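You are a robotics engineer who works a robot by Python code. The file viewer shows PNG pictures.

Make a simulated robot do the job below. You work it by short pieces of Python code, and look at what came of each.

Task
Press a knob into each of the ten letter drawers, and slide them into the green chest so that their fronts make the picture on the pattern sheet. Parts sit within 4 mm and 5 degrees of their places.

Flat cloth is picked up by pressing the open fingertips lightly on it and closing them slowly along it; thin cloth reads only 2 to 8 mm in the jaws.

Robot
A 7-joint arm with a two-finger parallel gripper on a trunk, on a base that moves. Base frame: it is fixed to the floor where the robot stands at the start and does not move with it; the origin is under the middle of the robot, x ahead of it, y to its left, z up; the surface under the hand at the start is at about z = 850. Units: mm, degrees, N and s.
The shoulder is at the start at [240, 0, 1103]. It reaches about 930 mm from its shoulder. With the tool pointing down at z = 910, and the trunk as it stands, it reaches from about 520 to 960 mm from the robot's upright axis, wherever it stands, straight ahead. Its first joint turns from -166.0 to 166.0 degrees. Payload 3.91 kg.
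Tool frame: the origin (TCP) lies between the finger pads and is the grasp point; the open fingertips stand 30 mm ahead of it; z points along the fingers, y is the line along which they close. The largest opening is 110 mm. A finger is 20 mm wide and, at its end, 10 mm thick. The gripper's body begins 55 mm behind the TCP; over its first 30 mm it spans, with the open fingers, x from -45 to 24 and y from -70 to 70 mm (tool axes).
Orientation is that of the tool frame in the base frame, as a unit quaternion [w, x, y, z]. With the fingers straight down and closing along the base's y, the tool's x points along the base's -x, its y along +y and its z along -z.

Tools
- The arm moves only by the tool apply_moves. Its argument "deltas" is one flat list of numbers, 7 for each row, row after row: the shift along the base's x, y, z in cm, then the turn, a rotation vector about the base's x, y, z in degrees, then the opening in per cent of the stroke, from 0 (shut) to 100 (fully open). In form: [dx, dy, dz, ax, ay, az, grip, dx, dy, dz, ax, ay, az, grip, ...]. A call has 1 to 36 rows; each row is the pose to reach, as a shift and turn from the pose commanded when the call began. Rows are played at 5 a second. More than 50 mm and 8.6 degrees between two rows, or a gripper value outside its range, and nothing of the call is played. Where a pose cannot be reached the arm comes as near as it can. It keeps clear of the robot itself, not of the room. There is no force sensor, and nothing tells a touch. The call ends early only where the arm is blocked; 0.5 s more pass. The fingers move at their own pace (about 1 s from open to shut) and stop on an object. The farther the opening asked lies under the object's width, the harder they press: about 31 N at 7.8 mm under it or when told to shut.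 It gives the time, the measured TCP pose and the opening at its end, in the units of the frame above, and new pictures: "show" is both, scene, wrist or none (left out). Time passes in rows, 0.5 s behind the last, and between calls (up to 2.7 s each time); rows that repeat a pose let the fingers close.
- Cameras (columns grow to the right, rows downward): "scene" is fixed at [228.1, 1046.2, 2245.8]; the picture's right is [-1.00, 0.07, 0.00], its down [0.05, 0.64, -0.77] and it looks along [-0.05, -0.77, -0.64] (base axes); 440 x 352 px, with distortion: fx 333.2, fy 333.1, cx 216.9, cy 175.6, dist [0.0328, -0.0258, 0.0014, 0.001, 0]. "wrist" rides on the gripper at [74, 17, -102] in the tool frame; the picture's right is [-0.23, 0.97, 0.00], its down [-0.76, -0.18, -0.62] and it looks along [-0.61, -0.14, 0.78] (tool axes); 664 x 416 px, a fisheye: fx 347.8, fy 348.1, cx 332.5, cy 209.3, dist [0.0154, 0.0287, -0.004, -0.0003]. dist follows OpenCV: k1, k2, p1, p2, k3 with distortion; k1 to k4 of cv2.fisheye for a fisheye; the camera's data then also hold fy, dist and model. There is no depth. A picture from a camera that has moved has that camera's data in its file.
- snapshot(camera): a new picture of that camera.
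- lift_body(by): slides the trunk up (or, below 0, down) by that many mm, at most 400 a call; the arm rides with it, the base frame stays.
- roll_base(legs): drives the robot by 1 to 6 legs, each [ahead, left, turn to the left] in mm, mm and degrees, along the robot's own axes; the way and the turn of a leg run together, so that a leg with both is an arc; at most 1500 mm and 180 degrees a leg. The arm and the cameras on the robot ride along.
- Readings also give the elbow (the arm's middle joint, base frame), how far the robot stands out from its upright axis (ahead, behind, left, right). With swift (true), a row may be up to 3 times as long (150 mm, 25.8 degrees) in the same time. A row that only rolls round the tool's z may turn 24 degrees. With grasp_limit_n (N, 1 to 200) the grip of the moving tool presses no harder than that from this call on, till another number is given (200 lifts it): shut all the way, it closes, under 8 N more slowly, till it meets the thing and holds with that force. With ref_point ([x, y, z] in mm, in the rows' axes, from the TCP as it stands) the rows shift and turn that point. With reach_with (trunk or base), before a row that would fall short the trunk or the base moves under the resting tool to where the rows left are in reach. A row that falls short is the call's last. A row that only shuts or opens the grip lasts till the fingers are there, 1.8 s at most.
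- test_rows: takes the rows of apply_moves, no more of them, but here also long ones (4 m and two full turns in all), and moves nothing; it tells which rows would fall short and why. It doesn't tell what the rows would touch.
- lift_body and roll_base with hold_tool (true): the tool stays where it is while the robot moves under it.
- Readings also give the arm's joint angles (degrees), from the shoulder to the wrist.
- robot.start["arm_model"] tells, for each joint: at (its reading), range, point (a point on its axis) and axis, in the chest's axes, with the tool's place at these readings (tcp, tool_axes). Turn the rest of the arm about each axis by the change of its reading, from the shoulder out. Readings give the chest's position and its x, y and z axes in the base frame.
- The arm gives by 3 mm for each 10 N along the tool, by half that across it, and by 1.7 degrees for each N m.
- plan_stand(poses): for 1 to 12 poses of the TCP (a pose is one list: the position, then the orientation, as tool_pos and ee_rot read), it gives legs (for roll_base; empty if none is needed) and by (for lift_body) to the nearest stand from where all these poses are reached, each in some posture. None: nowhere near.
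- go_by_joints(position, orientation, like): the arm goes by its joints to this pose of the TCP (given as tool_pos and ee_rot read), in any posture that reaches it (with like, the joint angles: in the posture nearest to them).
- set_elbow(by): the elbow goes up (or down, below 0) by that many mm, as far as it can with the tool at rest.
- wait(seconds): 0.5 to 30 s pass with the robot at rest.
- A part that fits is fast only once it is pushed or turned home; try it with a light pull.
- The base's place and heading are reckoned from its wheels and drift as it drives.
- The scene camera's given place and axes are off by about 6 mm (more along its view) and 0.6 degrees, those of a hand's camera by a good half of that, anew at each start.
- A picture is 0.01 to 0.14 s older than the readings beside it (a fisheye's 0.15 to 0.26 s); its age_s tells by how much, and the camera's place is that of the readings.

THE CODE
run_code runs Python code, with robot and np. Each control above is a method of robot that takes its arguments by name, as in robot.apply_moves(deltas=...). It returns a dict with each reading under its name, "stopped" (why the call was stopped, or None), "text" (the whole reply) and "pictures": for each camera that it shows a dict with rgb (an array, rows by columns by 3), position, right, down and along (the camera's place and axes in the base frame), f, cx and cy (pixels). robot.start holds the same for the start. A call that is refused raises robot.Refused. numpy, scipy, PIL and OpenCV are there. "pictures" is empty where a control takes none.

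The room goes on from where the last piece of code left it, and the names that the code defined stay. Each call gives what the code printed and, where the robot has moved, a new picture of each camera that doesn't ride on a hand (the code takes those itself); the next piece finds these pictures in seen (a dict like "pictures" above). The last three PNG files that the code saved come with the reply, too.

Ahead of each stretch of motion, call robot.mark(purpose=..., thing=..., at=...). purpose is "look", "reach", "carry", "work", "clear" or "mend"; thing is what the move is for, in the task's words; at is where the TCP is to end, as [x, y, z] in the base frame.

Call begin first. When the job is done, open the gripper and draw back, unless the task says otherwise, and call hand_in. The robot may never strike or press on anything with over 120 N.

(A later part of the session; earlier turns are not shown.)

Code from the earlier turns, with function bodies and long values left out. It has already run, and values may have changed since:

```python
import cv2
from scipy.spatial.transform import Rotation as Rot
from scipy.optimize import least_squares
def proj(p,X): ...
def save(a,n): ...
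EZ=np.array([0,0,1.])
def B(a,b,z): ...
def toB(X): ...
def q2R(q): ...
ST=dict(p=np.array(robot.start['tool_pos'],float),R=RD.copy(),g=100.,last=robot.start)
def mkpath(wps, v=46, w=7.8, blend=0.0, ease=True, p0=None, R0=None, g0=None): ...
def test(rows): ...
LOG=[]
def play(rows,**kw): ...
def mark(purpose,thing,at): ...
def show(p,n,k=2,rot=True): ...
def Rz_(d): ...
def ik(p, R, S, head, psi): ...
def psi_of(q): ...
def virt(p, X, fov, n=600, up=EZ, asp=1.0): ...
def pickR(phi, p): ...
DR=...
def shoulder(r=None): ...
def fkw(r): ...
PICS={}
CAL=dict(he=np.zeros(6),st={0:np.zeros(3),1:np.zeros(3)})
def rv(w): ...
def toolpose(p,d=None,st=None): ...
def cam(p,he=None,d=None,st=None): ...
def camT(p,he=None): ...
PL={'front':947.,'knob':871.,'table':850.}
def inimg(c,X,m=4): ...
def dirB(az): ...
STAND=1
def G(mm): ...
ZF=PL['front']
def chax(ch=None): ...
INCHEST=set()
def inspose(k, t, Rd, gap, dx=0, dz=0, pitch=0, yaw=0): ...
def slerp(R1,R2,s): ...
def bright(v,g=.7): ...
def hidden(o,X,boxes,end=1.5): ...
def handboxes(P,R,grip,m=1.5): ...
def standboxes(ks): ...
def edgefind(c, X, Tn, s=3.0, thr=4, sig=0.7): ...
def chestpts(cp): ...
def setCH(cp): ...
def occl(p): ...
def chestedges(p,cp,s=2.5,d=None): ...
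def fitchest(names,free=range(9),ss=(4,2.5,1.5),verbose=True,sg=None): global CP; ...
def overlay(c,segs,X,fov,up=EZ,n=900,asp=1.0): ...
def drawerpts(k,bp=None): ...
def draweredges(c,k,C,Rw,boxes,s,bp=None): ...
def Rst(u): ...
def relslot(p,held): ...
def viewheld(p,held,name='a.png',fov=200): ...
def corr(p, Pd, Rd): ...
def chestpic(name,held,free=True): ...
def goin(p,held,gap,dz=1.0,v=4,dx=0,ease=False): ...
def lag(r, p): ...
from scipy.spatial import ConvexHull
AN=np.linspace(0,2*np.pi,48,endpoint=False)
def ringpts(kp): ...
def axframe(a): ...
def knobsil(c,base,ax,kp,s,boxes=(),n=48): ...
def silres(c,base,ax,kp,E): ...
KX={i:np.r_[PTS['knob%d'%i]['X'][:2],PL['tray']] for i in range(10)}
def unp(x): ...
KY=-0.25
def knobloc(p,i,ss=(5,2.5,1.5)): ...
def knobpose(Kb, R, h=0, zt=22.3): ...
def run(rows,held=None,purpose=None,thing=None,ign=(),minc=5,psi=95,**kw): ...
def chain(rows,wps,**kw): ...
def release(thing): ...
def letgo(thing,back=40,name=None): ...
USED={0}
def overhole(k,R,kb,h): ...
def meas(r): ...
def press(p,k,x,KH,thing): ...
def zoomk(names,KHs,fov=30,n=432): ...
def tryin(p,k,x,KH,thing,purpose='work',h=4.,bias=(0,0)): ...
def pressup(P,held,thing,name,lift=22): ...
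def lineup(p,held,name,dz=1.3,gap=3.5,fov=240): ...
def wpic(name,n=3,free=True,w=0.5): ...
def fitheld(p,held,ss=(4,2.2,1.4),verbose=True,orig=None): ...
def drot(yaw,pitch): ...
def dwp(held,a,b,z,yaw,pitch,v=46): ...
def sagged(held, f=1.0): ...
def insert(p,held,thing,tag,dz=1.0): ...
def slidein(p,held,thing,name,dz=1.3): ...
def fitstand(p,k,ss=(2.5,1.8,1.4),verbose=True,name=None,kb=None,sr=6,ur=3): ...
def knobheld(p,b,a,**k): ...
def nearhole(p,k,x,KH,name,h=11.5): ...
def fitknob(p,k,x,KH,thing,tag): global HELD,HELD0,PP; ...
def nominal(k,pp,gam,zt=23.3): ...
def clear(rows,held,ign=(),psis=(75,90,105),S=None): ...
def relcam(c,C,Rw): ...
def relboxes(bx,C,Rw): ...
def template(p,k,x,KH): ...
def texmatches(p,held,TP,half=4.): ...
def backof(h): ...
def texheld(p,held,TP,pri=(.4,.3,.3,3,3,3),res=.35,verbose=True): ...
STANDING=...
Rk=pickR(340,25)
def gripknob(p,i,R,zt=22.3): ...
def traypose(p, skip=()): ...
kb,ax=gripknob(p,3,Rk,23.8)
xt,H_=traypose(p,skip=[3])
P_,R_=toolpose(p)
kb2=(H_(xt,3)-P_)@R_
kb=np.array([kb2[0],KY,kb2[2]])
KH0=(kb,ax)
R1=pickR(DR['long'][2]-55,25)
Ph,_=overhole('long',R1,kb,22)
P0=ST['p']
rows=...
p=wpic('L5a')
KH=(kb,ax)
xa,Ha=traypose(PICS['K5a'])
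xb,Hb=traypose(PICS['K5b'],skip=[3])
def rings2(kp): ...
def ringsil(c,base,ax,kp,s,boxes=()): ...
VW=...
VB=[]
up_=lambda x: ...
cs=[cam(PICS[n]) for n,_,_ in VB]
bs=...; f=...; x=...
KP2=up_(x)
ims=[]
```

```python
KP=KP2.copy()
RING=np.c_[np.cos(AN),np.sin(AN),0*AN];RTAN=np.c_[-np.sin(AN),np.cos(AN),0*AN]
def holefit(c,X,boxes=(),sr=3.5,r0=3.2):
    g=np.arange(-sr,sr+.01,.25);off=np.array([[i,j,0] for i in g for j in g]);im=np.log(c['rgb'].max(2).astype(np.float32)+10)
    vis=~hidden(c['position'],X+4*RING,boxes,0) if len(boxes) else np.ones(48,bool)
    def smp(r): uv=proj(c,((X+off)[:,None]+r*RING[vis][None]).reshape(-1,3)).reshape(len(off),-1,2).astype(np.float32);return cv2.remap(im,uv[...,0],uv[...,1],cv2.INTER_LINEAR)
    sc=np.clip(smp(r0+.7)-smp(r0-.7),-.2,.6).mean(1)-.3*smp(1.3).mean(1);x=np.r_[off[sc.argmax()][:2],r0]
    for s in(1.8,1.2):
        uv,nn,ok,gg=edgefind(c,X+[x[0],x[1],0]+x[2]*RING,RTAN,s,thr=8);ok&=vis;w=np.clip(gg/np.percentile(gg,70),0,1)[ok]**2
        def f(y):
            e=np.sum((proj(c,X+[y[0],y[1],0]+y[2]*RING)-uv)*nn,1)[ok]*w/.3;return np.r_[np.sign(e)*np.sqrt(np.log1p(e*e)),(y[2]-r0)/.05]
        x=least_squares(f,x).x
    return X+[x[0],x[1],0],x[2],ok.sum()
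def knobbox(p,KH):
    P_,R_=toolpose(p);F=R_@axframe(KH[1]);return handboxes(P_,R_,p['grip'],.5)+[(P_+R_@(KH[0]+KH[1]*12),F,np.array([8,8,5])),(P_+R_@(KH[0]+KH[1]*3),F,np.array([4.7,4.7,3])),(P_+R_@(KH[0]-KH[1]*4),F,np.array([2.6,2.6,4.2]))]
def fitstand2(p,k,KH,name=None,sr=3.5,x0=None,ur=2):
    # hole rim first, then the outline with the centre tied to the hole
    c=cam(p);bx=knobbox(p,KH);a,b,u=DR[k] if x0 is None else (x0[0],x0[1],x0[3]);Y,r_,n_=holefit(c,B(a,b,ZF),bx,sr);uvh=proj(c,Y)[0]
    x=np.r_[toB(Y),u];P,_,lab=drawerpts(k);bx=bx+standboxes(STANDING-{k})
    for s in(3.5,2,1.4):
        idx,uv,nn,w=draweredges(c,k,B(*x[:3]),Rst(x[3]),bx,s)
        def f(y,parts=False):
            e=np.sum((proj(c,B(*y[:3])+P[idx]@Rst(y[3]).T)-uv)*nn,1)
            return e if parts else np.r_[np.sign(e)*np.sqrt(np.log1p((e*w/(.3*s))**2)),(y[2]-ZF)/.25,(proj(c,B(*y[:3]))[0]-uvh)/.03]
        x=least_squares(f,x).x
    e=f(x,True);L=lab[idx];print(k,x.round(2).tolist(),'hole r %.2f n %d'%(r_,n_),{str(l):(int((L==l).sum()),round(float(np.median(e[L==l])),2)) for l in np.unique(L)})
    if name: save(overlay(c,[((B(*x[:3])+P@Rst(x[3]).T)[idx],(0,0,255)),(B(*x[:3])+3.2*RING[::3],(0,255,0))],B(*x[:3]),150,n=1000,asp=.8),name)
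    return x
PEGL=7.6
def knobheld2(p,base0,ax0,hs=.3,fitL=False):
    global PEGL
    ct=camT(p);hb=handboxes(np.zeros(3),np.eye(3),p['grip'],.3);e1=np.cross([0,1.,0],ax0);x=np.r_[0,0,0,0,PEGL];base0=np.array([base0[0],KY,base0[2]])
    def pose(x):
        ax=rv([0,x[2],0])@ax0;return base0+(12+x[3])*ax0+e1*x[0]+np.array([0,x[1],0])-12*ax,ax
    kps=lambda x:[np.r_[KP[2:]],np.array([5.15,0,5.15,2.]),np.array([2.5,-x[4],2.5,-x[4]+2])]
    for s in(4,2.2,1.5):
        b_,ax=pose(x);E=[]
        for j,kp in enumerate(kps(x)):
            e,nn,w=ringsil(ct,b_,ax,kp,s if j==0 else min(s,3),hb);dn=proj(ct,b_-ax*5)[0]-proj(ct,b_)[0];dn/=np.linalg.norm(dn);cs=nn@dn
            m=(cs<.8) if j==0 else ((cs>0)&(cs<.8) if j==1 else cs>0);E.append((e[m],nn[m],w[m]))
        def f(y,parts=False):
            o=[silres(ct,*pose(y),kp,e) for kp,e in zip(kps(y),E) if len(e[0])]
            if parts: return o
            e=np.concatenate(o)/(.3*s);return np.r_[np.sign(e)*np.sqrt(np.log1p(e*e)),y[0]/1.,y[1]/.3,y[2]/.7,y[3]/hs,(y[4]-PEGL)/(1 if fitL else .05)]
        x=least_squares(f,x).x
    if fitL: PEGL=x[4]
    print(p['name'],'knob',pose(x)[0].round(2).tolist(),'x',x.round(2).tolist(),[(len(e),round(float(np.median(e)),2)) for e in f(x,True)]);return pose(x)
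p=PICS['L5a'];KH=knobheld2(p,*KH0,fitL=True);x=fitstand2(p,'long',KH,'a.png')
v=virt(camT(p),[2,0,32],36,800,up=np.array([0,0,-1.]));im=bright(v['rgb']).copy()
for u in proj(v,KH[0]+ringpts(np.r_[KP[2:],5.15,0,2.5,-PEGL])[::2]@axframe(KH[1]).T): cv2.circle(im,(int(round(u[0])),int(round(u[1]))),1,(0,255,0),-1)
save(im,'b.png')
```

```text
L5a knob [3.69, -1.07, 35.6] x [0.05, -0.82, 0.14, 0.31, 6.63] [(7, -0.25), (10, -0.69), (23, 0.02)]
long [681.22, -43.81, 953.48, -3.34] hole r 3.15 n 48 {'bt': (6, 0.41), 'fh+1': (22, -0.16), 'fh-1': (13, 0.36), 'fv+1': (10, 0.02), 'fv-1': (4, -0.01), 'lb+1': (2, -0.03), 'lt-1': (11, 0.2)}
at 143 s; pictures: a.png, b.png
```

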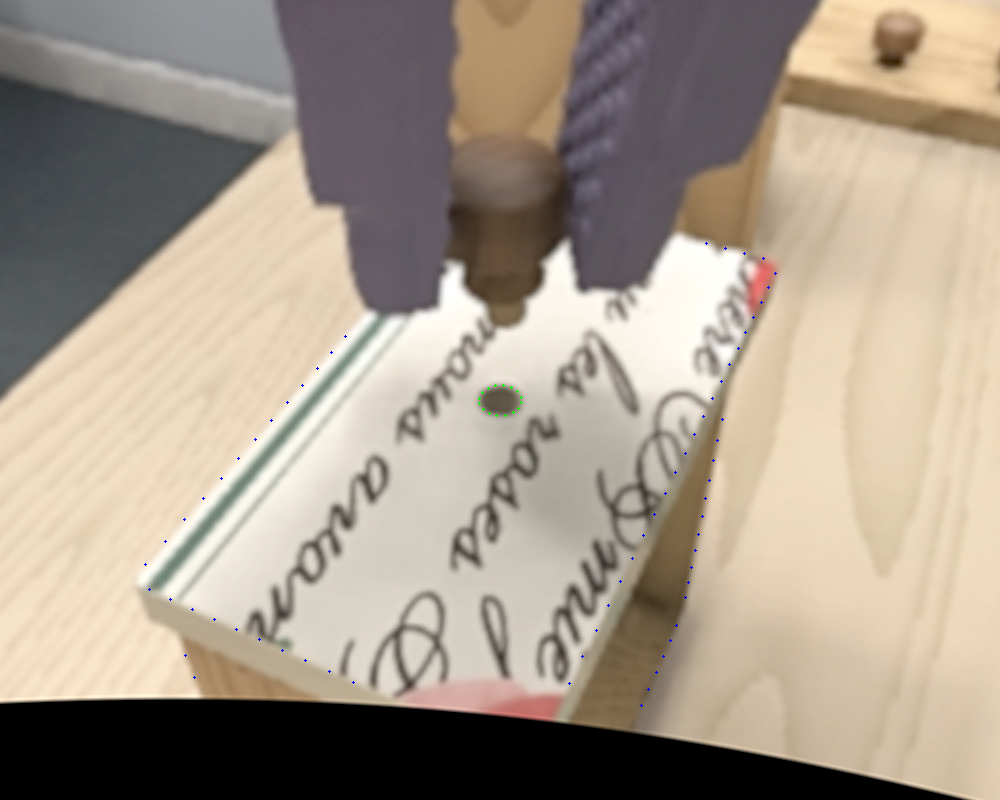

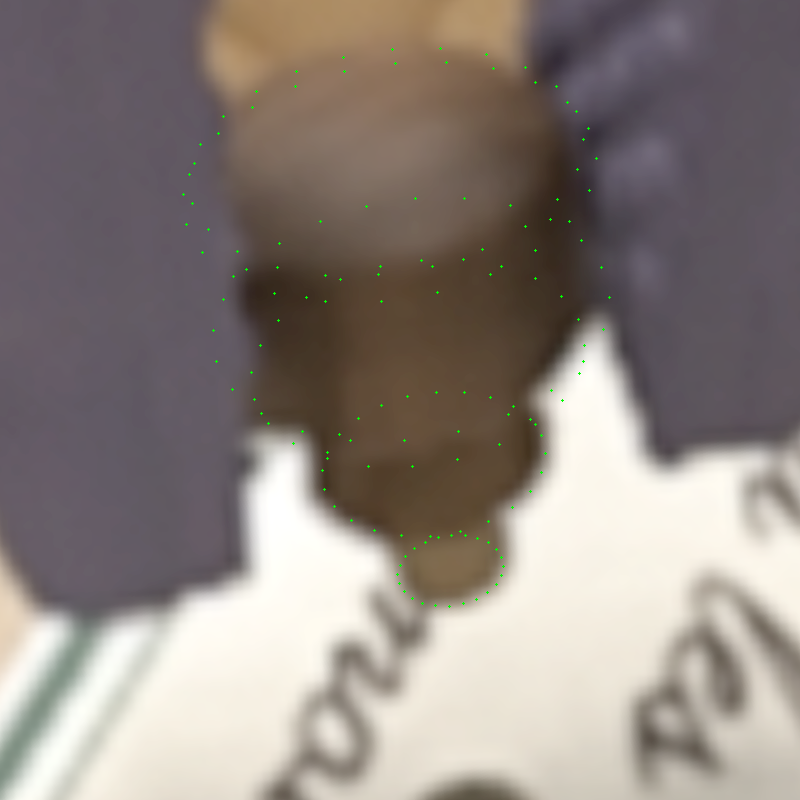

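```python
def nearhole2(p,k,x,KH,name,h=10.5):
    kb,ax=KH;P_,R_=toolpose(p);d=B(*x[:3])-(P_+R_@kb);print('hole - knob',toB(d));assert np.hypot(*d[:2])<12
    DR[k]=(x[0],x[1],x[3]);P=ST['p']+Rz_(CAL['st'][STAND][2]).T@d
    play(mkpath([(P+[0,0,h+6],None,0,9),(P+[0,0,h],None,0,4)],ease=False))
    q=wpic(name);return q
TPS={}
p=nearhole2(PICS['L5a'],'long',x,KH,'L5b');xa=x
KHb=knobheld2(p,*KH0);x=fitstand2(p,'long',KH,'a.png',sr=2)
save(zoomk(['L5a','L5b'],[KH,KH],fov=45,n=600)[:600],'b.png')
P_,R_=toolpose(p);print('hole - knob',toB(B(*x[:3])-(P_+R_@KH[0])).round(2).tolist())
```

```text
hole - knob [ -0.3  -1.  -22.7]
t 144.5 tcpB [686.3 -56.  998.1] err [ 0.  -1.7  0.6] rot err [ 0.1 -0.1  0.2] grip 16.6 q [45.0, 94.8, -89.3, 91.4, 119.2, -84.6, -77.3] elbB [ 460.  -367.  1177.9] chest z 1144.9  
L5b knob [3.77, -0.95, 35.51] x [-0.08, -0.7, 0.06, 0.35, 6.62] [(7, -0.12), (10, -0.7), (23, 0.02)]
long [681.12, -44.01, 953.58, -3.31] hole r 3.16 n 33 {'bt': (8, 0.33), 'fh+1': (24, -0.03), 'fh-1': (12, 0.43), 'fv+1': (16, -0.03), 'fv-1': (3, -0.18), 'lb+1': (4, 0.08), 'lt-1': (11, 0.28)}
hole - knob [0.31, 0.87, -10.26]
at 145 s; pictures: scene, a.png, b.png
```

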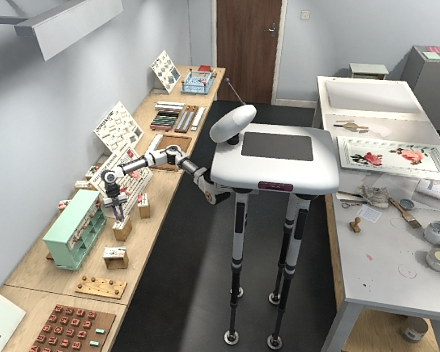

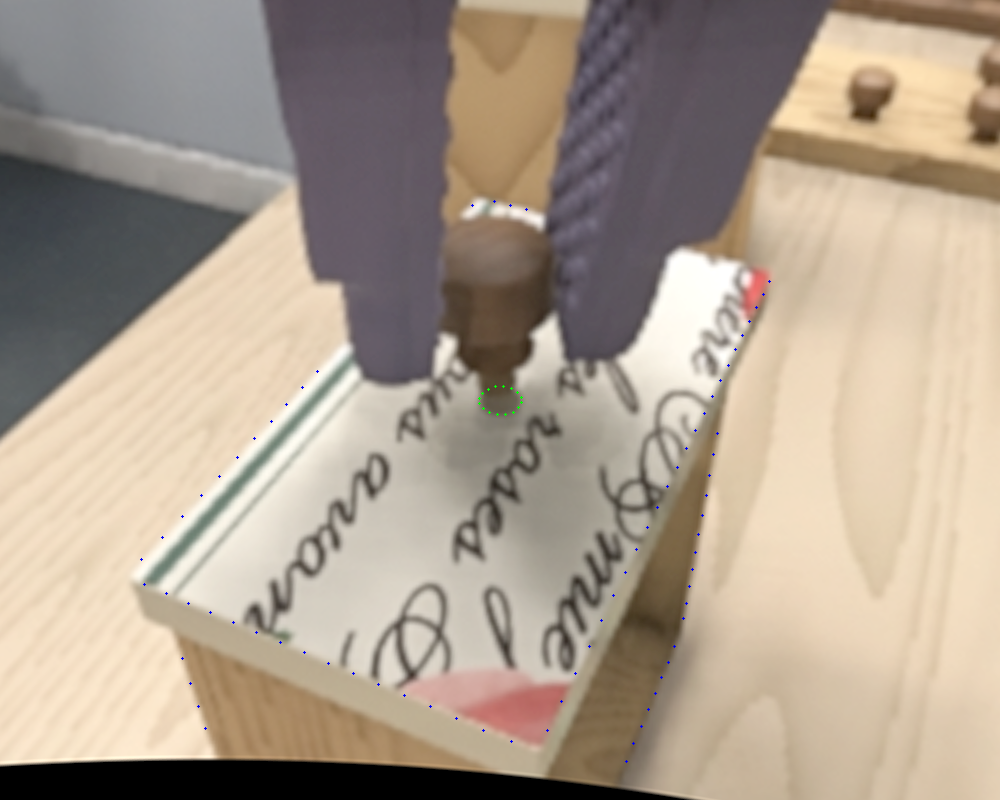

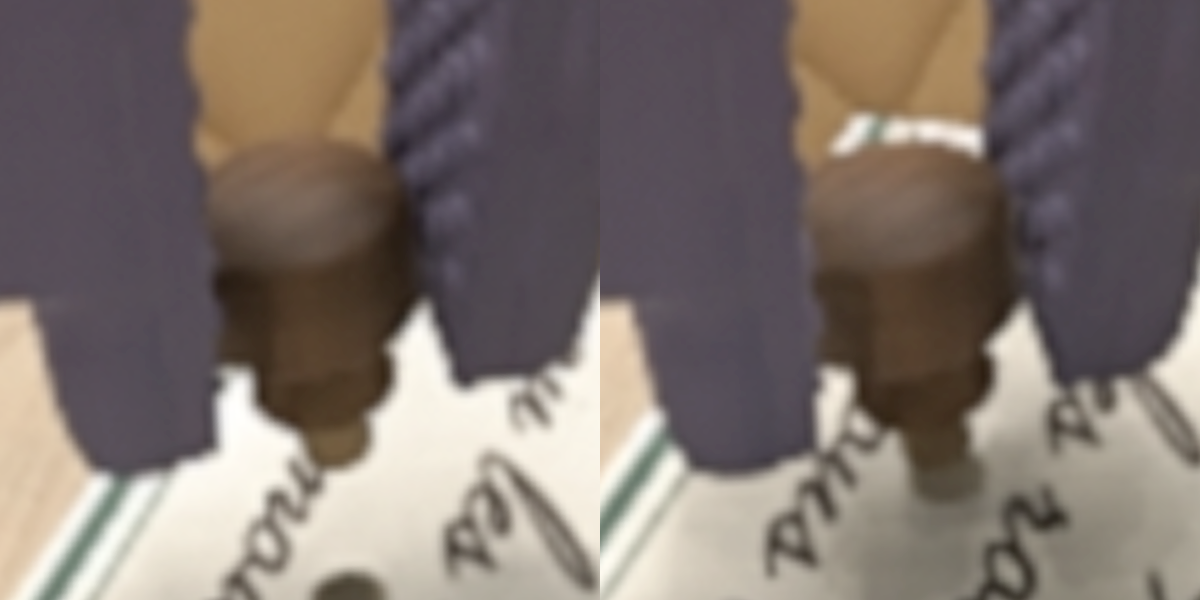

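```python
def tryin(p,k,x,KH,thing,purpose='work',h=3.8,bias=(0,0)):
    kb,ax=KH;C=B(*x[:3]);P_,R_=toolpose(p);d=C-(P_+R_@kb)+B(*bias,0);print('hole - knob',toB(d).round(2).tolist());assert np.hypot(*d[:2])<4
    Hh=Rz_(CAL['st'][STAND][2]);P=ST['p']+Hh.T@d;e0=p['p0']-p['raw']['cmd'];h0=-d[2]
    mark(purpose,'press the knob into the '+thing,P)
    rows=[(P+[0,0,z],ST['R'],0.) for z in (max(h0-.7,9.5),8.8,6.5,h)]
    r=play(rows);ez=(meas(r)-ST['p']-e0)[2];print('held up by %.1f'%ez)
    DR[k]=(x[0],x[1],x[3]);return P,(k,kb.copy(),R_.T@Rst(x[3])),ez
TPS['long']=template(p,'long',x,KH)
PP,HELD,ez=tryin(p,'long',x,KH,'bottom middle drawer')
if ez<1.6:
    HELD0=HELD;p,He=pressup(PP,HELD,'bottom middle drawer','L5c');HELD=texheld(p,HELD0,TPS['long']);show(p,'b.png',rot=False)
    print((backof(HELD)-backof(He))@HELD[2],(HELD[1]-He[1])@HELD[2])
else:
    p=wpic('L5c',free=False);x2=fitstand2(p,'long',KH,'a.png',sr=2);save(zoomk(['L5b','L5c'],[KH,KH],fov=45,n=600)[:600],'b.png')
```

```text
hole - knob [0.31, 0.87, -10.26]
t 146.0 tcpB [686.7 -52.2 994.2] err [0.1 1.2 3.2] rot err [ 0.2 -0.3  0.3] grip 16.6 q [44.8, 94.3, -89.3, 91.3, 118.7, -84.3, -77.3] elbB [ 463.2 -364.9 1173.8] chest z 1145.2  
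held up by 2.9
long [681.62, -40.55, 952.81, -3.13] hole r 3.18 n 22 {'bt': (9, 1.0), 'fh+1': (23, -0.08), 'fh-1': (10, 0.32), 'fv+1': (5, -0.09), 'fv-1': (2, 0.05), 'lb+1': (5, 0.38), 'lt-1': (11, -0.14)}
at 147 s; pictures: scene, a.png, b.png
```

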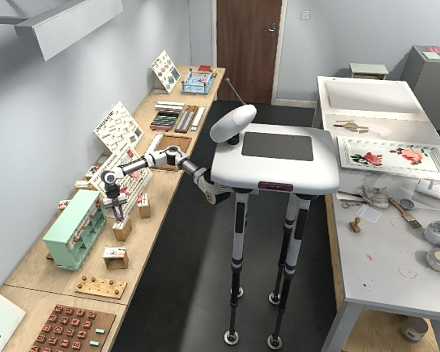

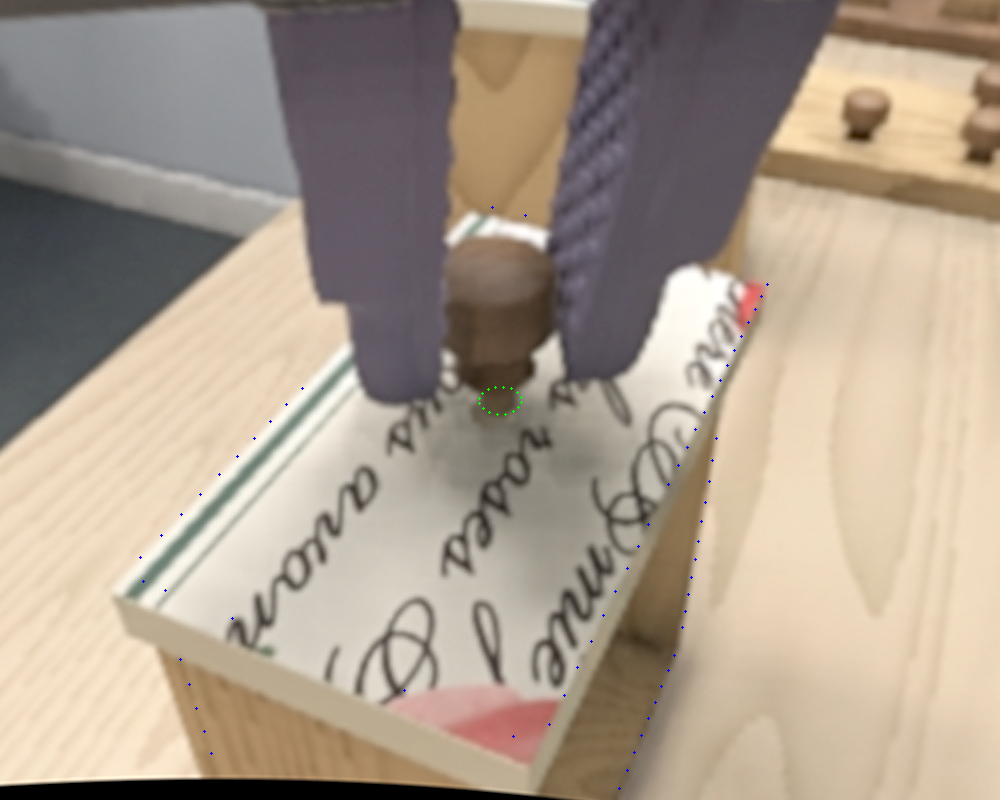

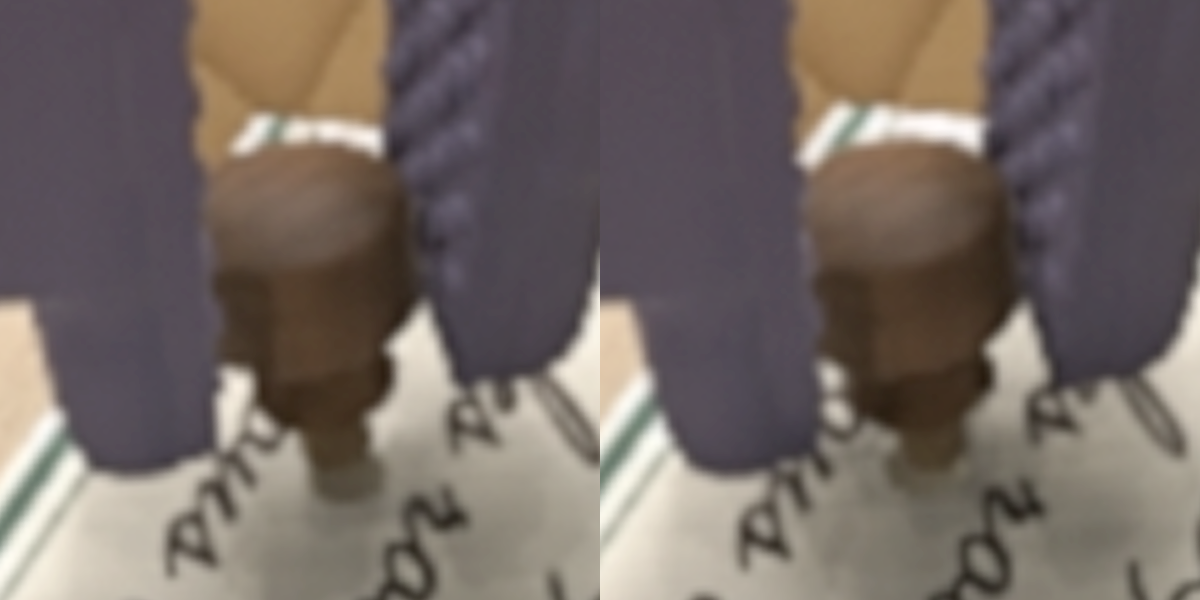

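```python
def texstand(p,k,TP,x0=None):
    # standing drawer's middle in this picture's frame, from its print
    a,b,u=DR[k];P_,R_=toolpose(p);h=(k,(B(a,b,ZF)-P_)@R_,R_.T@Rst(u))
    for pri in((2,2,2,.05,.05,.3),(1,1,1,.05,.05,.3)): h=texheld(p,h,TP,pri=pri,verbose=False)
    return np.r_[toB(P_+R_@h[1]),u]
x2=texstand(PICS['L5c'],'long',TPS['long']);P_,R_=toolpose(PICS['L5c']);print(x2,'hole - knob',toB(B(*x2[:3])-(P_+R_@KH[0])).round(2).tolist())
x1=texstand(PICS['L5a'],'long',TPS['long']);P_,R_=toolpose(PICS['L5a']);print(x1,'hole - knob',toB(B(*x1[:3])-(P_+R_@KH[0])).round(2).tolist())
for n in('L5a','L5b','L5c'):
    w=PICS[n]['raw'];print(n,toB(w['cmd']).round(2).tolist(),toB(w['read']-w['cmd']),toB(w['cam']-w['cmd']),toB(w['fk']-w['cmd']),np.degrees(Rot.from_matrix(PICS[n]['R0']@w['Rcmd'].T).as_rotvec()).round(2).tolist())
for r in LOG[-3:]: print(r['joint angles'],r['chest position'],r['robot x, y, heading'])
```

```text
[681.4 -43.7 952.8  -3.3] hole - knob [-0.59, -1.51, -7.2]
[681.2 -43.9 953.5  -3.3] hole - knob [-0.33, -1.03, -22.64]
L5a [686.6, -53.37, 1009.69] [-0.9 -0.1  1.1] [1.1 0.7 0.4] [ 0.8 -0.4 -0.3] [0.12, -0.19, 0.22]
L5b [686.3, -54.32, 997.49] [-0.  -1.8  0.9] [-0.  -0.6  0.4] [-0.1 -1.1 -0.6] [0.07, -0.18, 0.21]
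L5c [686.61, -53.45, 991.03] [0.2 1.3 3.2] [0.8 1.  2.3] [ 1.1 -0.4  2.9] [0.38, -0.36, 0.18]
[44.8, 96.0, -88.6, 91.0, 120.3, -85.2, -77.0] [46.5, -155.1, 1144.9] [-92.8, -125.1, -13.4]
[45.0, 94.8, -89.3, 91.4, 119.2, -84.6, -77.3] [46.6, -155.1, 1144.9] [-92.8, -125.1, -13.4]
[44.8, 94.3, -89.3, 91.3, 118.7, -84.3, -77.3] [46.1, -155.1, 1145.2] [-92.8, -125.1, -13.4]
at 147 s; pictures: none, as the robot has not moved
```

```python
def offs(p,k,KH):
    x=texstand(p,k,TPS[k]);P_,R_=toolpose(p);d=B(*x[:3])-(P_+R_@KH[0]);print(p['name'],'hole - knob',toB(d).round(2).tolist(),'z',round(x[2],2));return x,d
mark('mend','knob for the bottom middle drawer',PP+[0,0,9])
play([(ST['p']+B(-.15,-.4,3),ST['R'],0.),(ST['p']+B(-.2,-.6,5.3),ST['R'],0.)])
p=wpic('L5d');x,d=offs(p,'long',KH);knobheld2(p,*KH0);save(zoomk(['L5c','L5d'],[KH,KH],fov=45,n=600)[:600],'b.png')
```

```text
t 147.2 tcpB [686.3 -53.6 997.2] err [-0.1  0.4  0.9] rot err [ 0.  -0.2  0.3] grip 16.6 q [44.8, 94.5, -89.0, 91.3, 118.8, -84.8, -77.1] elbB [ 460.2 -367.6 1176.6] chest z 1144.8  
L5d hole - knob [-0.4, -0.16, -9.33] z 952.84
L5d knob [3.73, -0.82, 35.45] x [-0.04, -0.57, 0.22, 0.43, 6.64] [(6, -0.3), (7, -0.55), (23, -0.06)]
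at 148 s; pictures: scene, b.png
```

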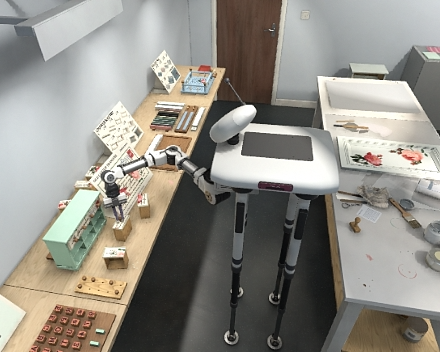

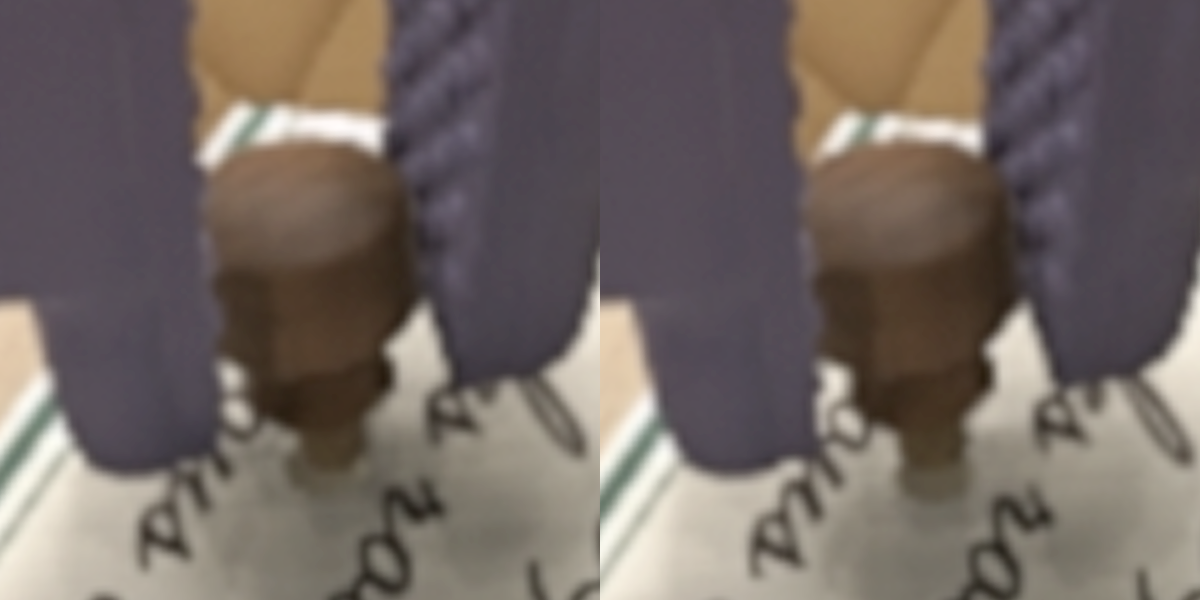

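```python
PP,HELD,ez=tryin(p,'long',x,KH,'bottom middle drawer','mend',bias=(.3,-.1))
if ez<1.6:
    HELD0=HELD;p,He=pressup(PP,HELD,'bottom middle drawer','L5e');HELD=texheld(p,HELD0,TPS['long']);show(p,'b.png',rot=False)
    print((backof(HELD)-backof(He))@HELD[2],(HELD[1]-He[1])@HELD[2])
else:
    p=wpic('L5e',free=False);offs(p,'long',KH);save(zoomk(['L5d','L5e'],[KH,KH],fov=45,n=600)[:600],'b.png')
```

```text
hole - knob [-0.1, -0.26, -9.33]
t 149.0 tcpB [686.  -54.4 991.5] err [-0.3 -0.1  0.7] rot err [ 0.  -0.2  0.3] grip 16.6 q [44.9, 94.4, -90.0, 91.5, 118.7, -83.9, -77.5] elbB [ 460.5 -365.7 1174.9] chest z 1148.5  
held up by 1.3
t 149.7 tcpB [685.8 -54.3 987.2] err [-0.5  0.1  5.7] rot err [ 0.2 -0.5  0.2] grip 16.6 q [45.0, 93.7, -90.2, 91.6, 118.1, -83.4, -77.6] elbB [ 458.8 -367.5 1169.6] chest z 1148.6  
pressed, held up by 5.6 seat height 0.1
t 151.0 tcpB [ 685.7  -54.5 1009. ] err [-0.6 -0.2 -0. ] rot err [-0.1 -0.2  0.3] grip 16.1 q [44.9, 94.9, -88.0, 91.4, 119.2, -85.7, -76.7] elbB [ 461.9 -368.5 1178.3] chest z 1148.3  
held change [0.37, 0.3, -0.04, 0.77, -0.15, -0.21] {'bt': (9, 0.27), 'fh+1': (7, -0.33), 'fh-1': (8, -0.25), 'fv+1': (16, -0.13), 'fv-1': (1, 0.7), 'lb+1': (6, -0.07), 'lt-1': (12, -0.1)}
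tex n 19350 res 0.17 [0.01, 0.94, -0.65, 1.17, -0.38, -0.77] sd [0.03, 0.02, 0.06, 0.05, 0.08, 0.03]
[-0.8  0.2  0.7] [ 0.2 -0.5  0.7]
at 151 s; pictures: scene, b.png
```

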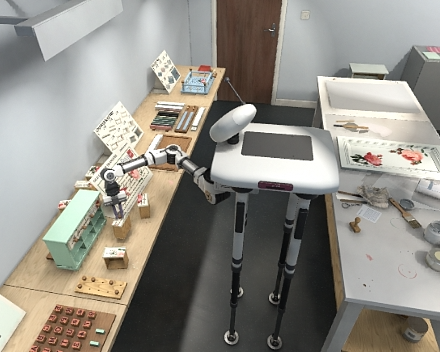

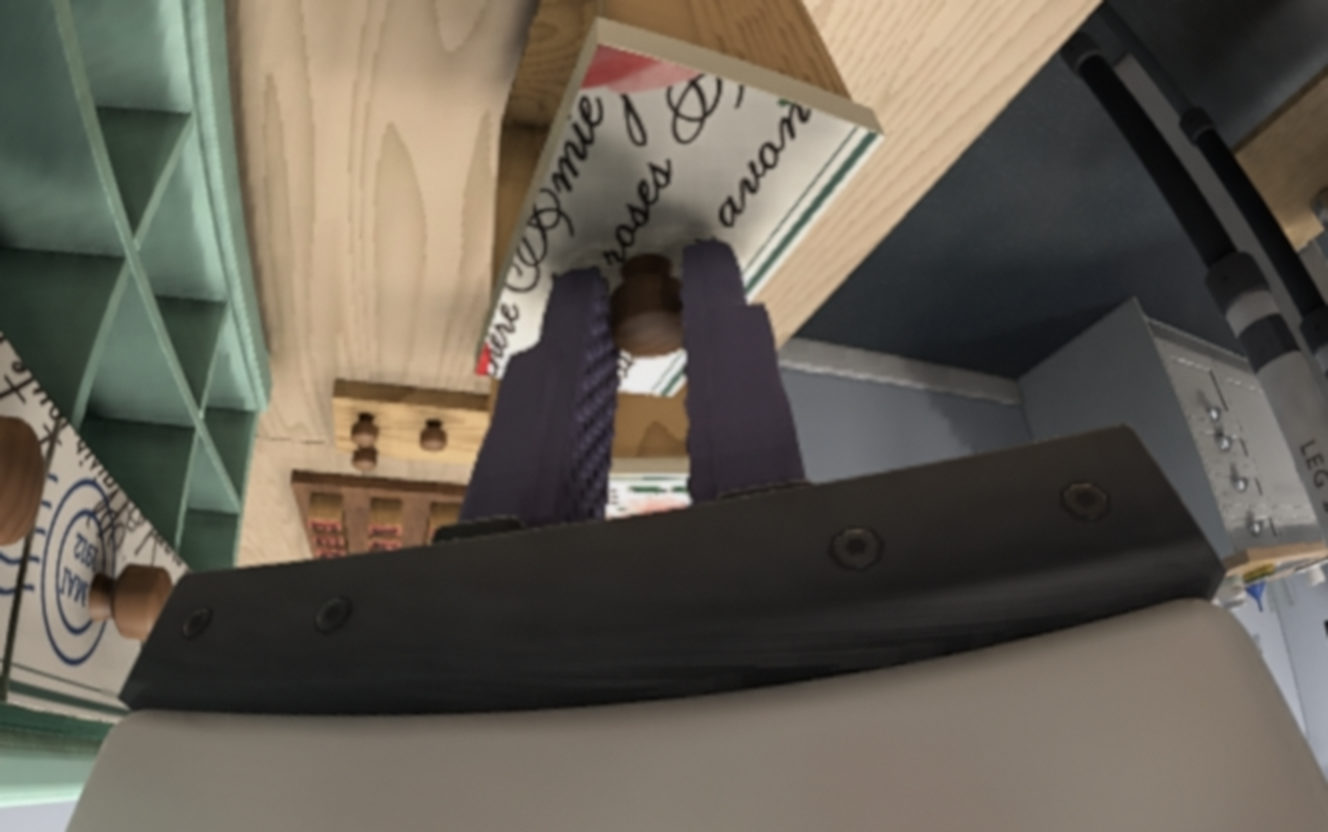

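```python
HS=sagged(HELD,.3);Pi,Ri=inspose(*HS,gap=16,dz=1.5)
wps=[dwp(HELD,672,-25,988,-2,18),dwp(HELD,668,5,972,-1.5,52),dwp(HELD,676,35,942,-1.4,80),(Pi,Ri,0,20)]
rows=mkpath(wps,blend=1.)
print(clear(rows,HELD,psis=(70,90,110))[:7]);test(rows);
S,h=shoulder();print('psi now',psi_of(ST['last']['joint angles']))
```

```text
[(('held', 'chest'), 10), (('body', 'table'), 19), (('body', 'rose'), 19), (('held', 'table'), 22), (('held', 'rose'), 25), (('body', 'knob_stamp'), 29), (('body', 'chest'), 40)]
every row is in reach
psi now 87.88499341936905
at 151 s; pictures: scene
```

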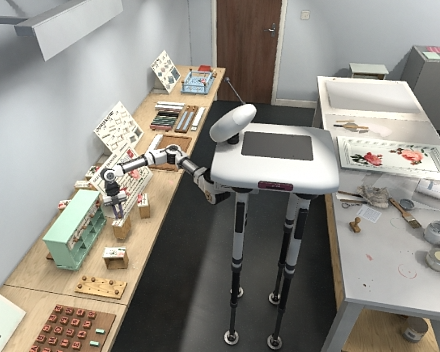

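```python
run(rows,HELD,'carry','bottom middle drawer',psi=95)
p=chestpic('L5f',HS);He=fitheld(p,HS,orig=HELD);Ht=texheld(p,HS,TPS['long']);relslot(p,He);relslot(p,Ht);viewheld(p,Ht,'a.png',300);print('psi',psi_of(ST['last']['joint angles']))
```

```text
14 rows; near: {('held', 'chest'): (10, 13), ('body', 'table'): (19, 13), ('body', 'rose'): (19, 13)} 
 q min [  45.   75. -114.   93.  -14.  -89.  -74.] max [ 54.  91. -81. 138. 113. -68. -31.]
t 154.6 tcpB [658.9  49.5 927.4] err [-0.1  0.4 -0.9] rot err [0.2 0.3 0.1] grip 16.1 q [44.1, 81.4, -116.5, 132.1, -12.8, -72.5, -23.8] elbB [ 458.7 -360.6 1076.5] chest z 1146.2  
  still settling 2.9 0.0
chest [812.42, 54.27, 1010.0, -1.39, 103.81, 59.95, 6.08, 6.35, 60.0]
  L5f 71 mad 0.13 [0.23, -0.11, -0.36, -0.06, 0.04, 0.01]
held change [0.04, -0.1, 0.03, -0.42, -0.15, -0.01] {'bt': (10, -0.35), 'fh+1': (17, -0.46), 'fh-1': (9, 0.23), 'fv+1': (15, 0.25), 'fv-1': (2, 0.02), 'lb+1': (6, -0.54), 'lt-1': (12, 0.57)}
tex n 19230 res 0.16 [0.22, -0.04, 0.04, -0.44, -0.49, 0.13] sd [0.02, 0.02, 0.05, 0.05, 0.08, 0.03]
back (right,up,out) [-1.02, -0.3, 16.51] front [-1.36, -0.17, 120.45] rot(pitch,yaw,roll) [-0.07, -0.19, 0.04]
back (right,up,out) [-1.88, -1.44, 16.43] front [-1.3, -0.25, 120.37] rot(pitch,yaw,roll) [-0.65, 0.32, -0.09]
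psi 87.37764658832238
at 156 s; pictures: scene, a.png
```

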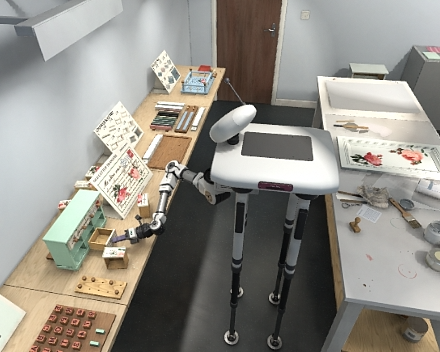

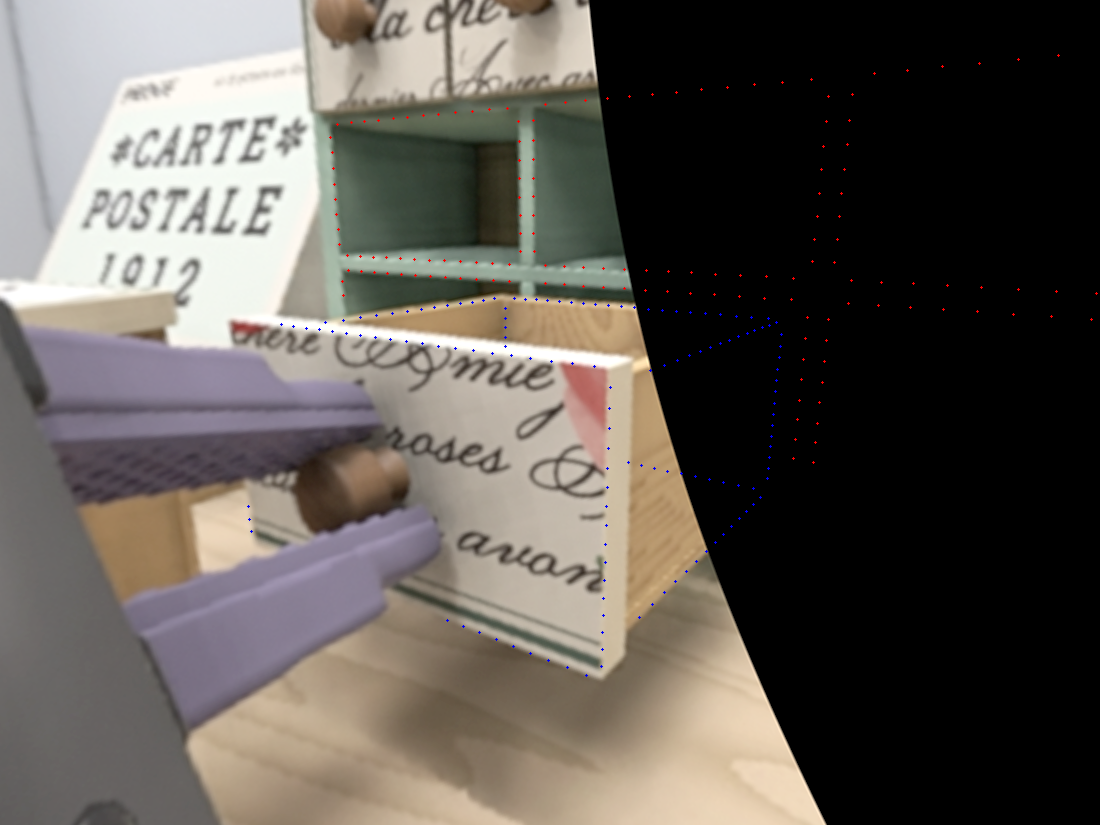

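```python
def mix(h1,h2,w): return (h1[0],h1[1]*(1-w)+h2[1]*w,slerp(h1[2],h2[2],w))
def heldboth(p,held,w=.6):
    Ht=texheld(p,held,TPS[held[0]],pri=(1,1,1,3,3,3));He=fitheld(p,Ht,ss=(2.2,1.4),orig=Ht);print('  back: edges - print',((backof(He)-backof(Ht))@Ht[2]).round(2).tolist());return mix(He,Ht,w)
def lineup(p,held,name,dz=1.3,gap=3.5,fov=280,gain=1.):
    Pc,Rc=corr(p,*inspose(*held,gap=gap,dz=dz));n,r=chax();n=Rz_(CAL['st'][STAND][2]).T@n
    d=Pc-ST['p'];lat=d-n*(d@n);Pc=Pc-lat*(1-gain)
    play(mkpath([(Pc,Rc,0,6)]))
    p=chestpic(name,held);held=heldboth(p,held,TW);b,f=relslot(p,held);viewheld(p,held,'a.png',fov);return p,held,b
TW=.5
HELD=heldboth(p,Ht,TW);relslot(p,HELD)
mark('carry','bottom middle drawer into its opening',inspose(*HELD,gap=3)[0])
p,HELD,b=lineup(p,HELD,'L5g',dz=1.,gap=4,gain=.85)
```

```text
tex n 19318 res 0.16 [0.0, -0.0, -0.0, -0.0, -0.0, 0.0] sd [0.02, 0.02, 0.05, 0.05, 0.08, 0.03]
held change [-0.14, -0.11, 0.0, 0.07, 0.78, -0.12] {'bt': (10, -0.37), 'fh+1': (16, -0.51), 'fh-1': (9, 0.2), 'fv+1': (15, 0.22), 'fv-1': (2, 0.11), 'lb+1': (6, -0.48), 'lt-1': (12, 0.56)}
  back: edges - print [0.96, 1.12, 0.06]
back (right,up,out) [-1.41, -0.89, 16.46] front [-1.33, -0.19, 120.39] rot(pitch,yaw,roll) [-0.38, 0.04, -0.04]
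t 156.8 tcpB [669.9  47.3 929.5] err [-1.4 -0.4  0.3] rot err [-0.1 -0.1  0.3] grip 16.1 q [43.9, 81.8, -116.0, 130.4, -13.0, -70.9, -23.9] elbB [ 461.2 -360.8 1080.9] chest z 1146.2  
chest [812.42, 54.27, 1010.0, -1.39, 103.81, 59.95, 6.08, 6.35, 60.0]
  L5g 67 mad 0.14 [0.27, 0.06, -0.51, -0.06, 0.04, 0.0]
tex n 19302 res 0.16 [0.08, 0.06, -0.01, -0.06, -0.42, 0.06] sd [0.02, 0.02, 0.05, 0.05, 0.08, 0.03]
held change [-0.11, -0.11, 0.02, 0.0, 0.72, -0.11] {'bt': (10, -0.32), 'fh+1': (16, -0.53), 'fh-1': (9, 0.31), 'fv+1': (14, 0.2), 'fv-1': (2, 0.17), 'lb+1': (6, -0.41), 'lt-1': (12, 0.81)}
  back: edges - print [0.96, 0.95, 0.03]
back (right,up,out) [-0.16, 1.65, 4.41] front [0.1, 1.53, 108.35] rot(pitch,yaw,roll) [0.07, 0.14, 0.35]
at 157 s; pictures: scene, a.png
```

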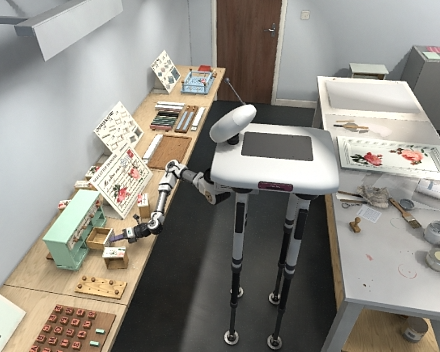

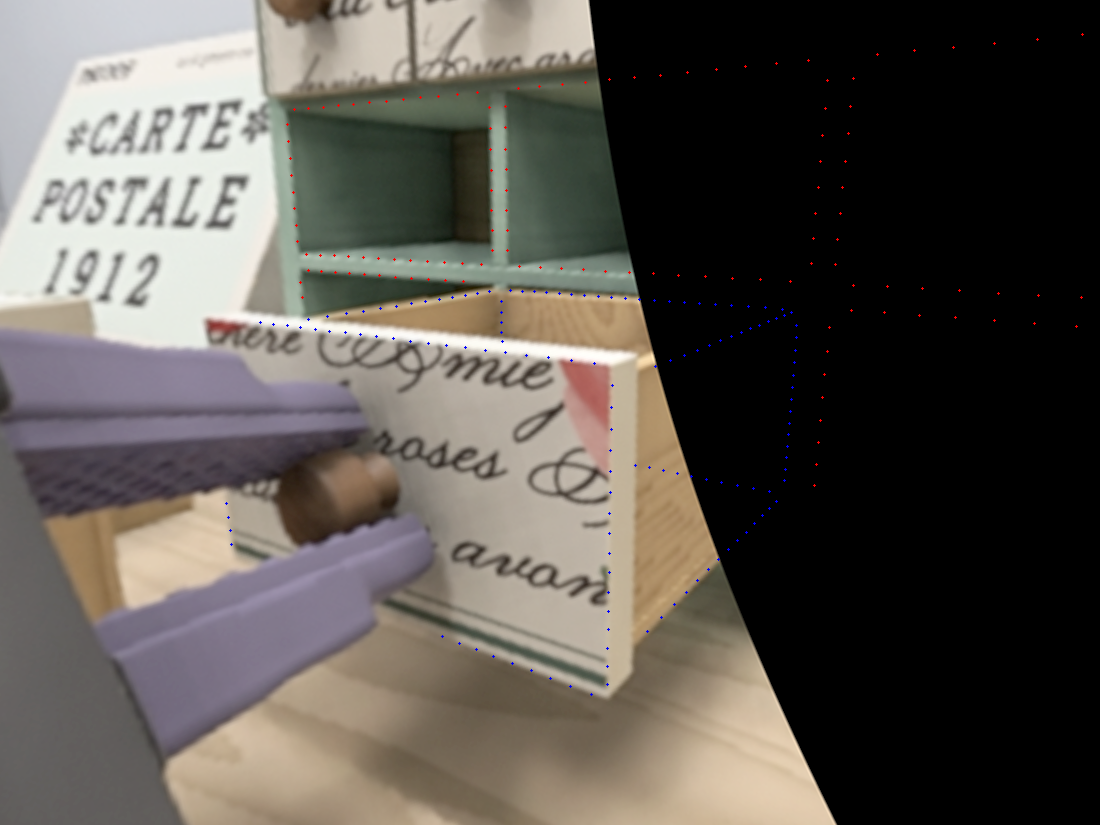

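```python
print(clear([(*inspose(*HELD,gap=g),15) for g in(0,-50,-96)],None,ign=[('fingers','chest')],psis=(80,88,100))[:4])
p,f=slidein(p,HELD,'bottom middle drawer','L5in',dz=.8);show(p,'b.png',rot=False)
```

```text
[(('body', 'table'), 16), (('body', 'rose'), 19), (('forearm', 'temps'), 24), (('fingers', 'table'), 48)]
t 158.6 tcpB [681.8  47.6 928.3] err [-0.9 -0.  -0.1] rot err [-0.  -0.1 -0.2] grip 16.1 q [43.7, 81.5, -115.3, 128.6, -12.5, -69.6, -23.5] elbB [ 461.8 -357.8 1078.8] chest z 1146.2  
lag [-0.5 -0.3 -0.8]
t 160.4 tcpB [770.3  45.4 927.7] err [-2.9 -0.   0.1] rot err [-0.  -0.1 -0.2] grip 16.1 q [40.2, 83.1, -111.3, 114.0, -8.5, -57.5, -22.7] elbB [ 474.2 -343.2 1089.2] chest z 1143.4  
lag [-0.5 -0.1  1.2]
chest [812.42, 54.27, 1010.0, -1.39, 103.81, 59.95, 6.08, 6.35, 60.0]
  L5in 67 mad 0.21 [0.11, 0.91, 0.46, -0.06, 0.01, 0.07]
back (right,up,out) [0.55, 0.79, -95.43] front [0.02, 0.91, 8.51] rot(pitch,yaw,roll) [-0.06, -0.3, -0.11]
at 161 s; pictures: scene, b.png
```

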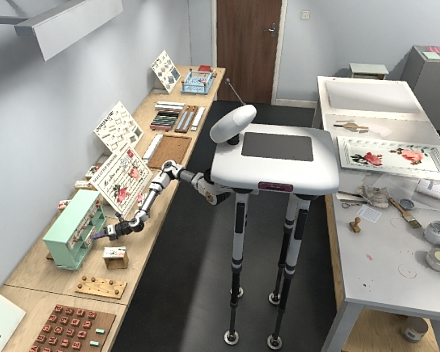

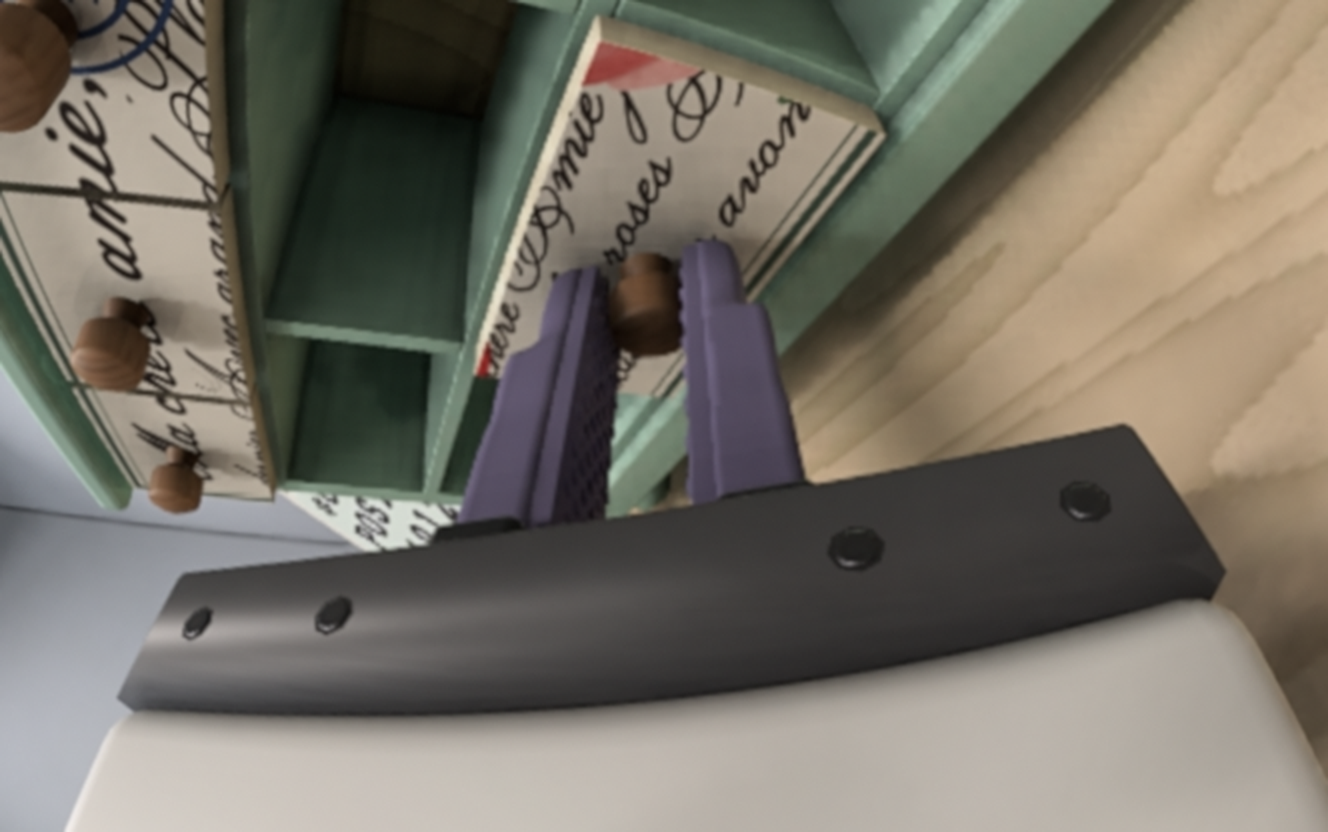

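```python
INCHEST.add('long');HELD=None
letgo('bottom middle drawer')
DR['rose']=(637,150,100.6);STANDING.discard('rose');S,h=shoulder()
for pp in(8,12,16,20,25):
    for gam in(-55,-45,-35,-28):
        R,hh=nominal('rose',pp,gam)
        w=clear([(*inspose(*hh,gap=g),15) for g in(14,-20,-60,-96)],None,ign=[('fingers','chest')],psis=(75,88,100));w2_=clear([(*overhole('rose',R,hh[1],z),15) for z in(0,60,120)],None,psis=(90,))
        q=[x for x in ik(*overhole('rose',R,hh[1],0),S,h,88) if x[0][5]<0][0][0];q2=[x for x in ik(*inspose(*hh,gap=14),S,h,88) if x[0][5]<0][0][0]
        print(pp,gam,w[:3],'| pick',w2_[:1],'q7',round(q[6]),'q4',round(q2[3]))
STANDING.add('rose')
```

```text
t 162.4 tcpB [733.5  45.9 928.1] err [ 0.4 -0.5  0.5] rot err [-0.  -0.1  0.1] grip 34.1 q [42.2, 83.1, -112.8, 120.7, -9.8, -62.4, -22.7] elbB [ 464.6 -354.6 1084.5] chest z 1142.6  
8 -55 [(('body', 'table'), 0), (('camera', 'temps'), 6), (('forearm', 'temps'), 14)] | pick [] q7 -149 q4 134
8 -45 [(('body', 'table'), 3), (('forearm', 'temps'), 17), (('camera', 'temps'), 19)] | pick [] q7 -158 q4 134
8 -35 [(('body', 'table'), 7), (('forearm', 'temps'), 17), (('j6', 'table'), 34)] | pick [] q7 -168 q4 134
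8 -28 [(('body', 'table'), 12), (('forearm', 'temps'), 18), (('j6', 'table'), 37)] | pick [] q7 -174 q4 134
12 -55 [(('camera', 'temps'), 0), (('body', 'table'), 4), (('forearm', 'temps'), 9)] | pick [(('camera', 'knob_Ma'), 58)] q7 -150 q4 135
12 -45 [(('body', 'table'), 7), (('forearm', 'temps'), 12), (('camera', 'temps'), 17)] | pick [] q7 -159 q4 135
12 -35 [(('body', 'table'), 12), (('forearm', 'temps'), 17), (('camera', 'temps'), 36)] | pick [] q7 -168 q4 135
12 -28 [(('body', 'table'), 17), (('forearm', 'temps'), 20), (('body', 'temps'), 40)] | pick [] q7 -175 q4 136
16 -55 [(('camera', 'temps'), -2), (('forearm', 'temps'), 6), (('body', 'table'), 7)] | pick [(('camera', 'knob_Ma'), 53)] q7 -152 q4 135
16 -45 [(('forearm', 'temps'), 10), (('body', 'table'), 11), (('camera', 'temps'), 18)] | pick [] q7 -160 q4 136
16 -35 [(('forearm', 'temps'), 14), (('body', 'table'), 17), (('body', 'temps'), 32)] | pick [] q7 -169 q4 136
16 -28 [(('forearm', 'temps'), 18), (('body', 'table'), 22), (('body', 'temps'), 35)] | pick [] q7 -175 q4 137
20 -55 [(('camera', 'temps'), -1), (('forearm', 'temps'), 3), (('body', 'table'), 11)] | pick [(('camera', 'chest'), 49)] q7 -153 q4 136
20 -45 [(('forearm', 'temps'), 8), (('body', 'table'), 16), (('camera', 'temps'), 20)] | pick [] q7 -162 q4 137
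20 -35 [(('forearm', 'temps'), 14), (('body', 'table'), 22), (('body', 'temps'), 28)] | pick [] q7 -170 q4 137
20 -28 [(('forearm', 'temps'), 19), (('body', 'table'), 28), (('body', 'temps'), 31)] | pick [] q7 -176 q4 137
25 -55 [(('forearm', 'temps'), -6), (('j6', 'temps'), -2), (('camera', 'temps'), 0)] | pick [(('camera', 'chest'), 43)] q7 -155 q4 136
25 -45 [(('forearm', 'temps'), 8), (('j6', 'temps'), 12), (('body', 'temps'), 17)] | pick [] q7 -163 q4 137
25 -35 [(('forearm', 'temps'), 17), (('body', 'temps'), 21), (('j6', 'temps'), 28)] | pick [] q7 -171 q4 137
25 -28 [(('forearm', 'temps'), 23), (('body', 'temps'), 28), (('body', 'table'), 35)] | pick [] q7 -177 q4 138
at 162 s; pictures: scene
```

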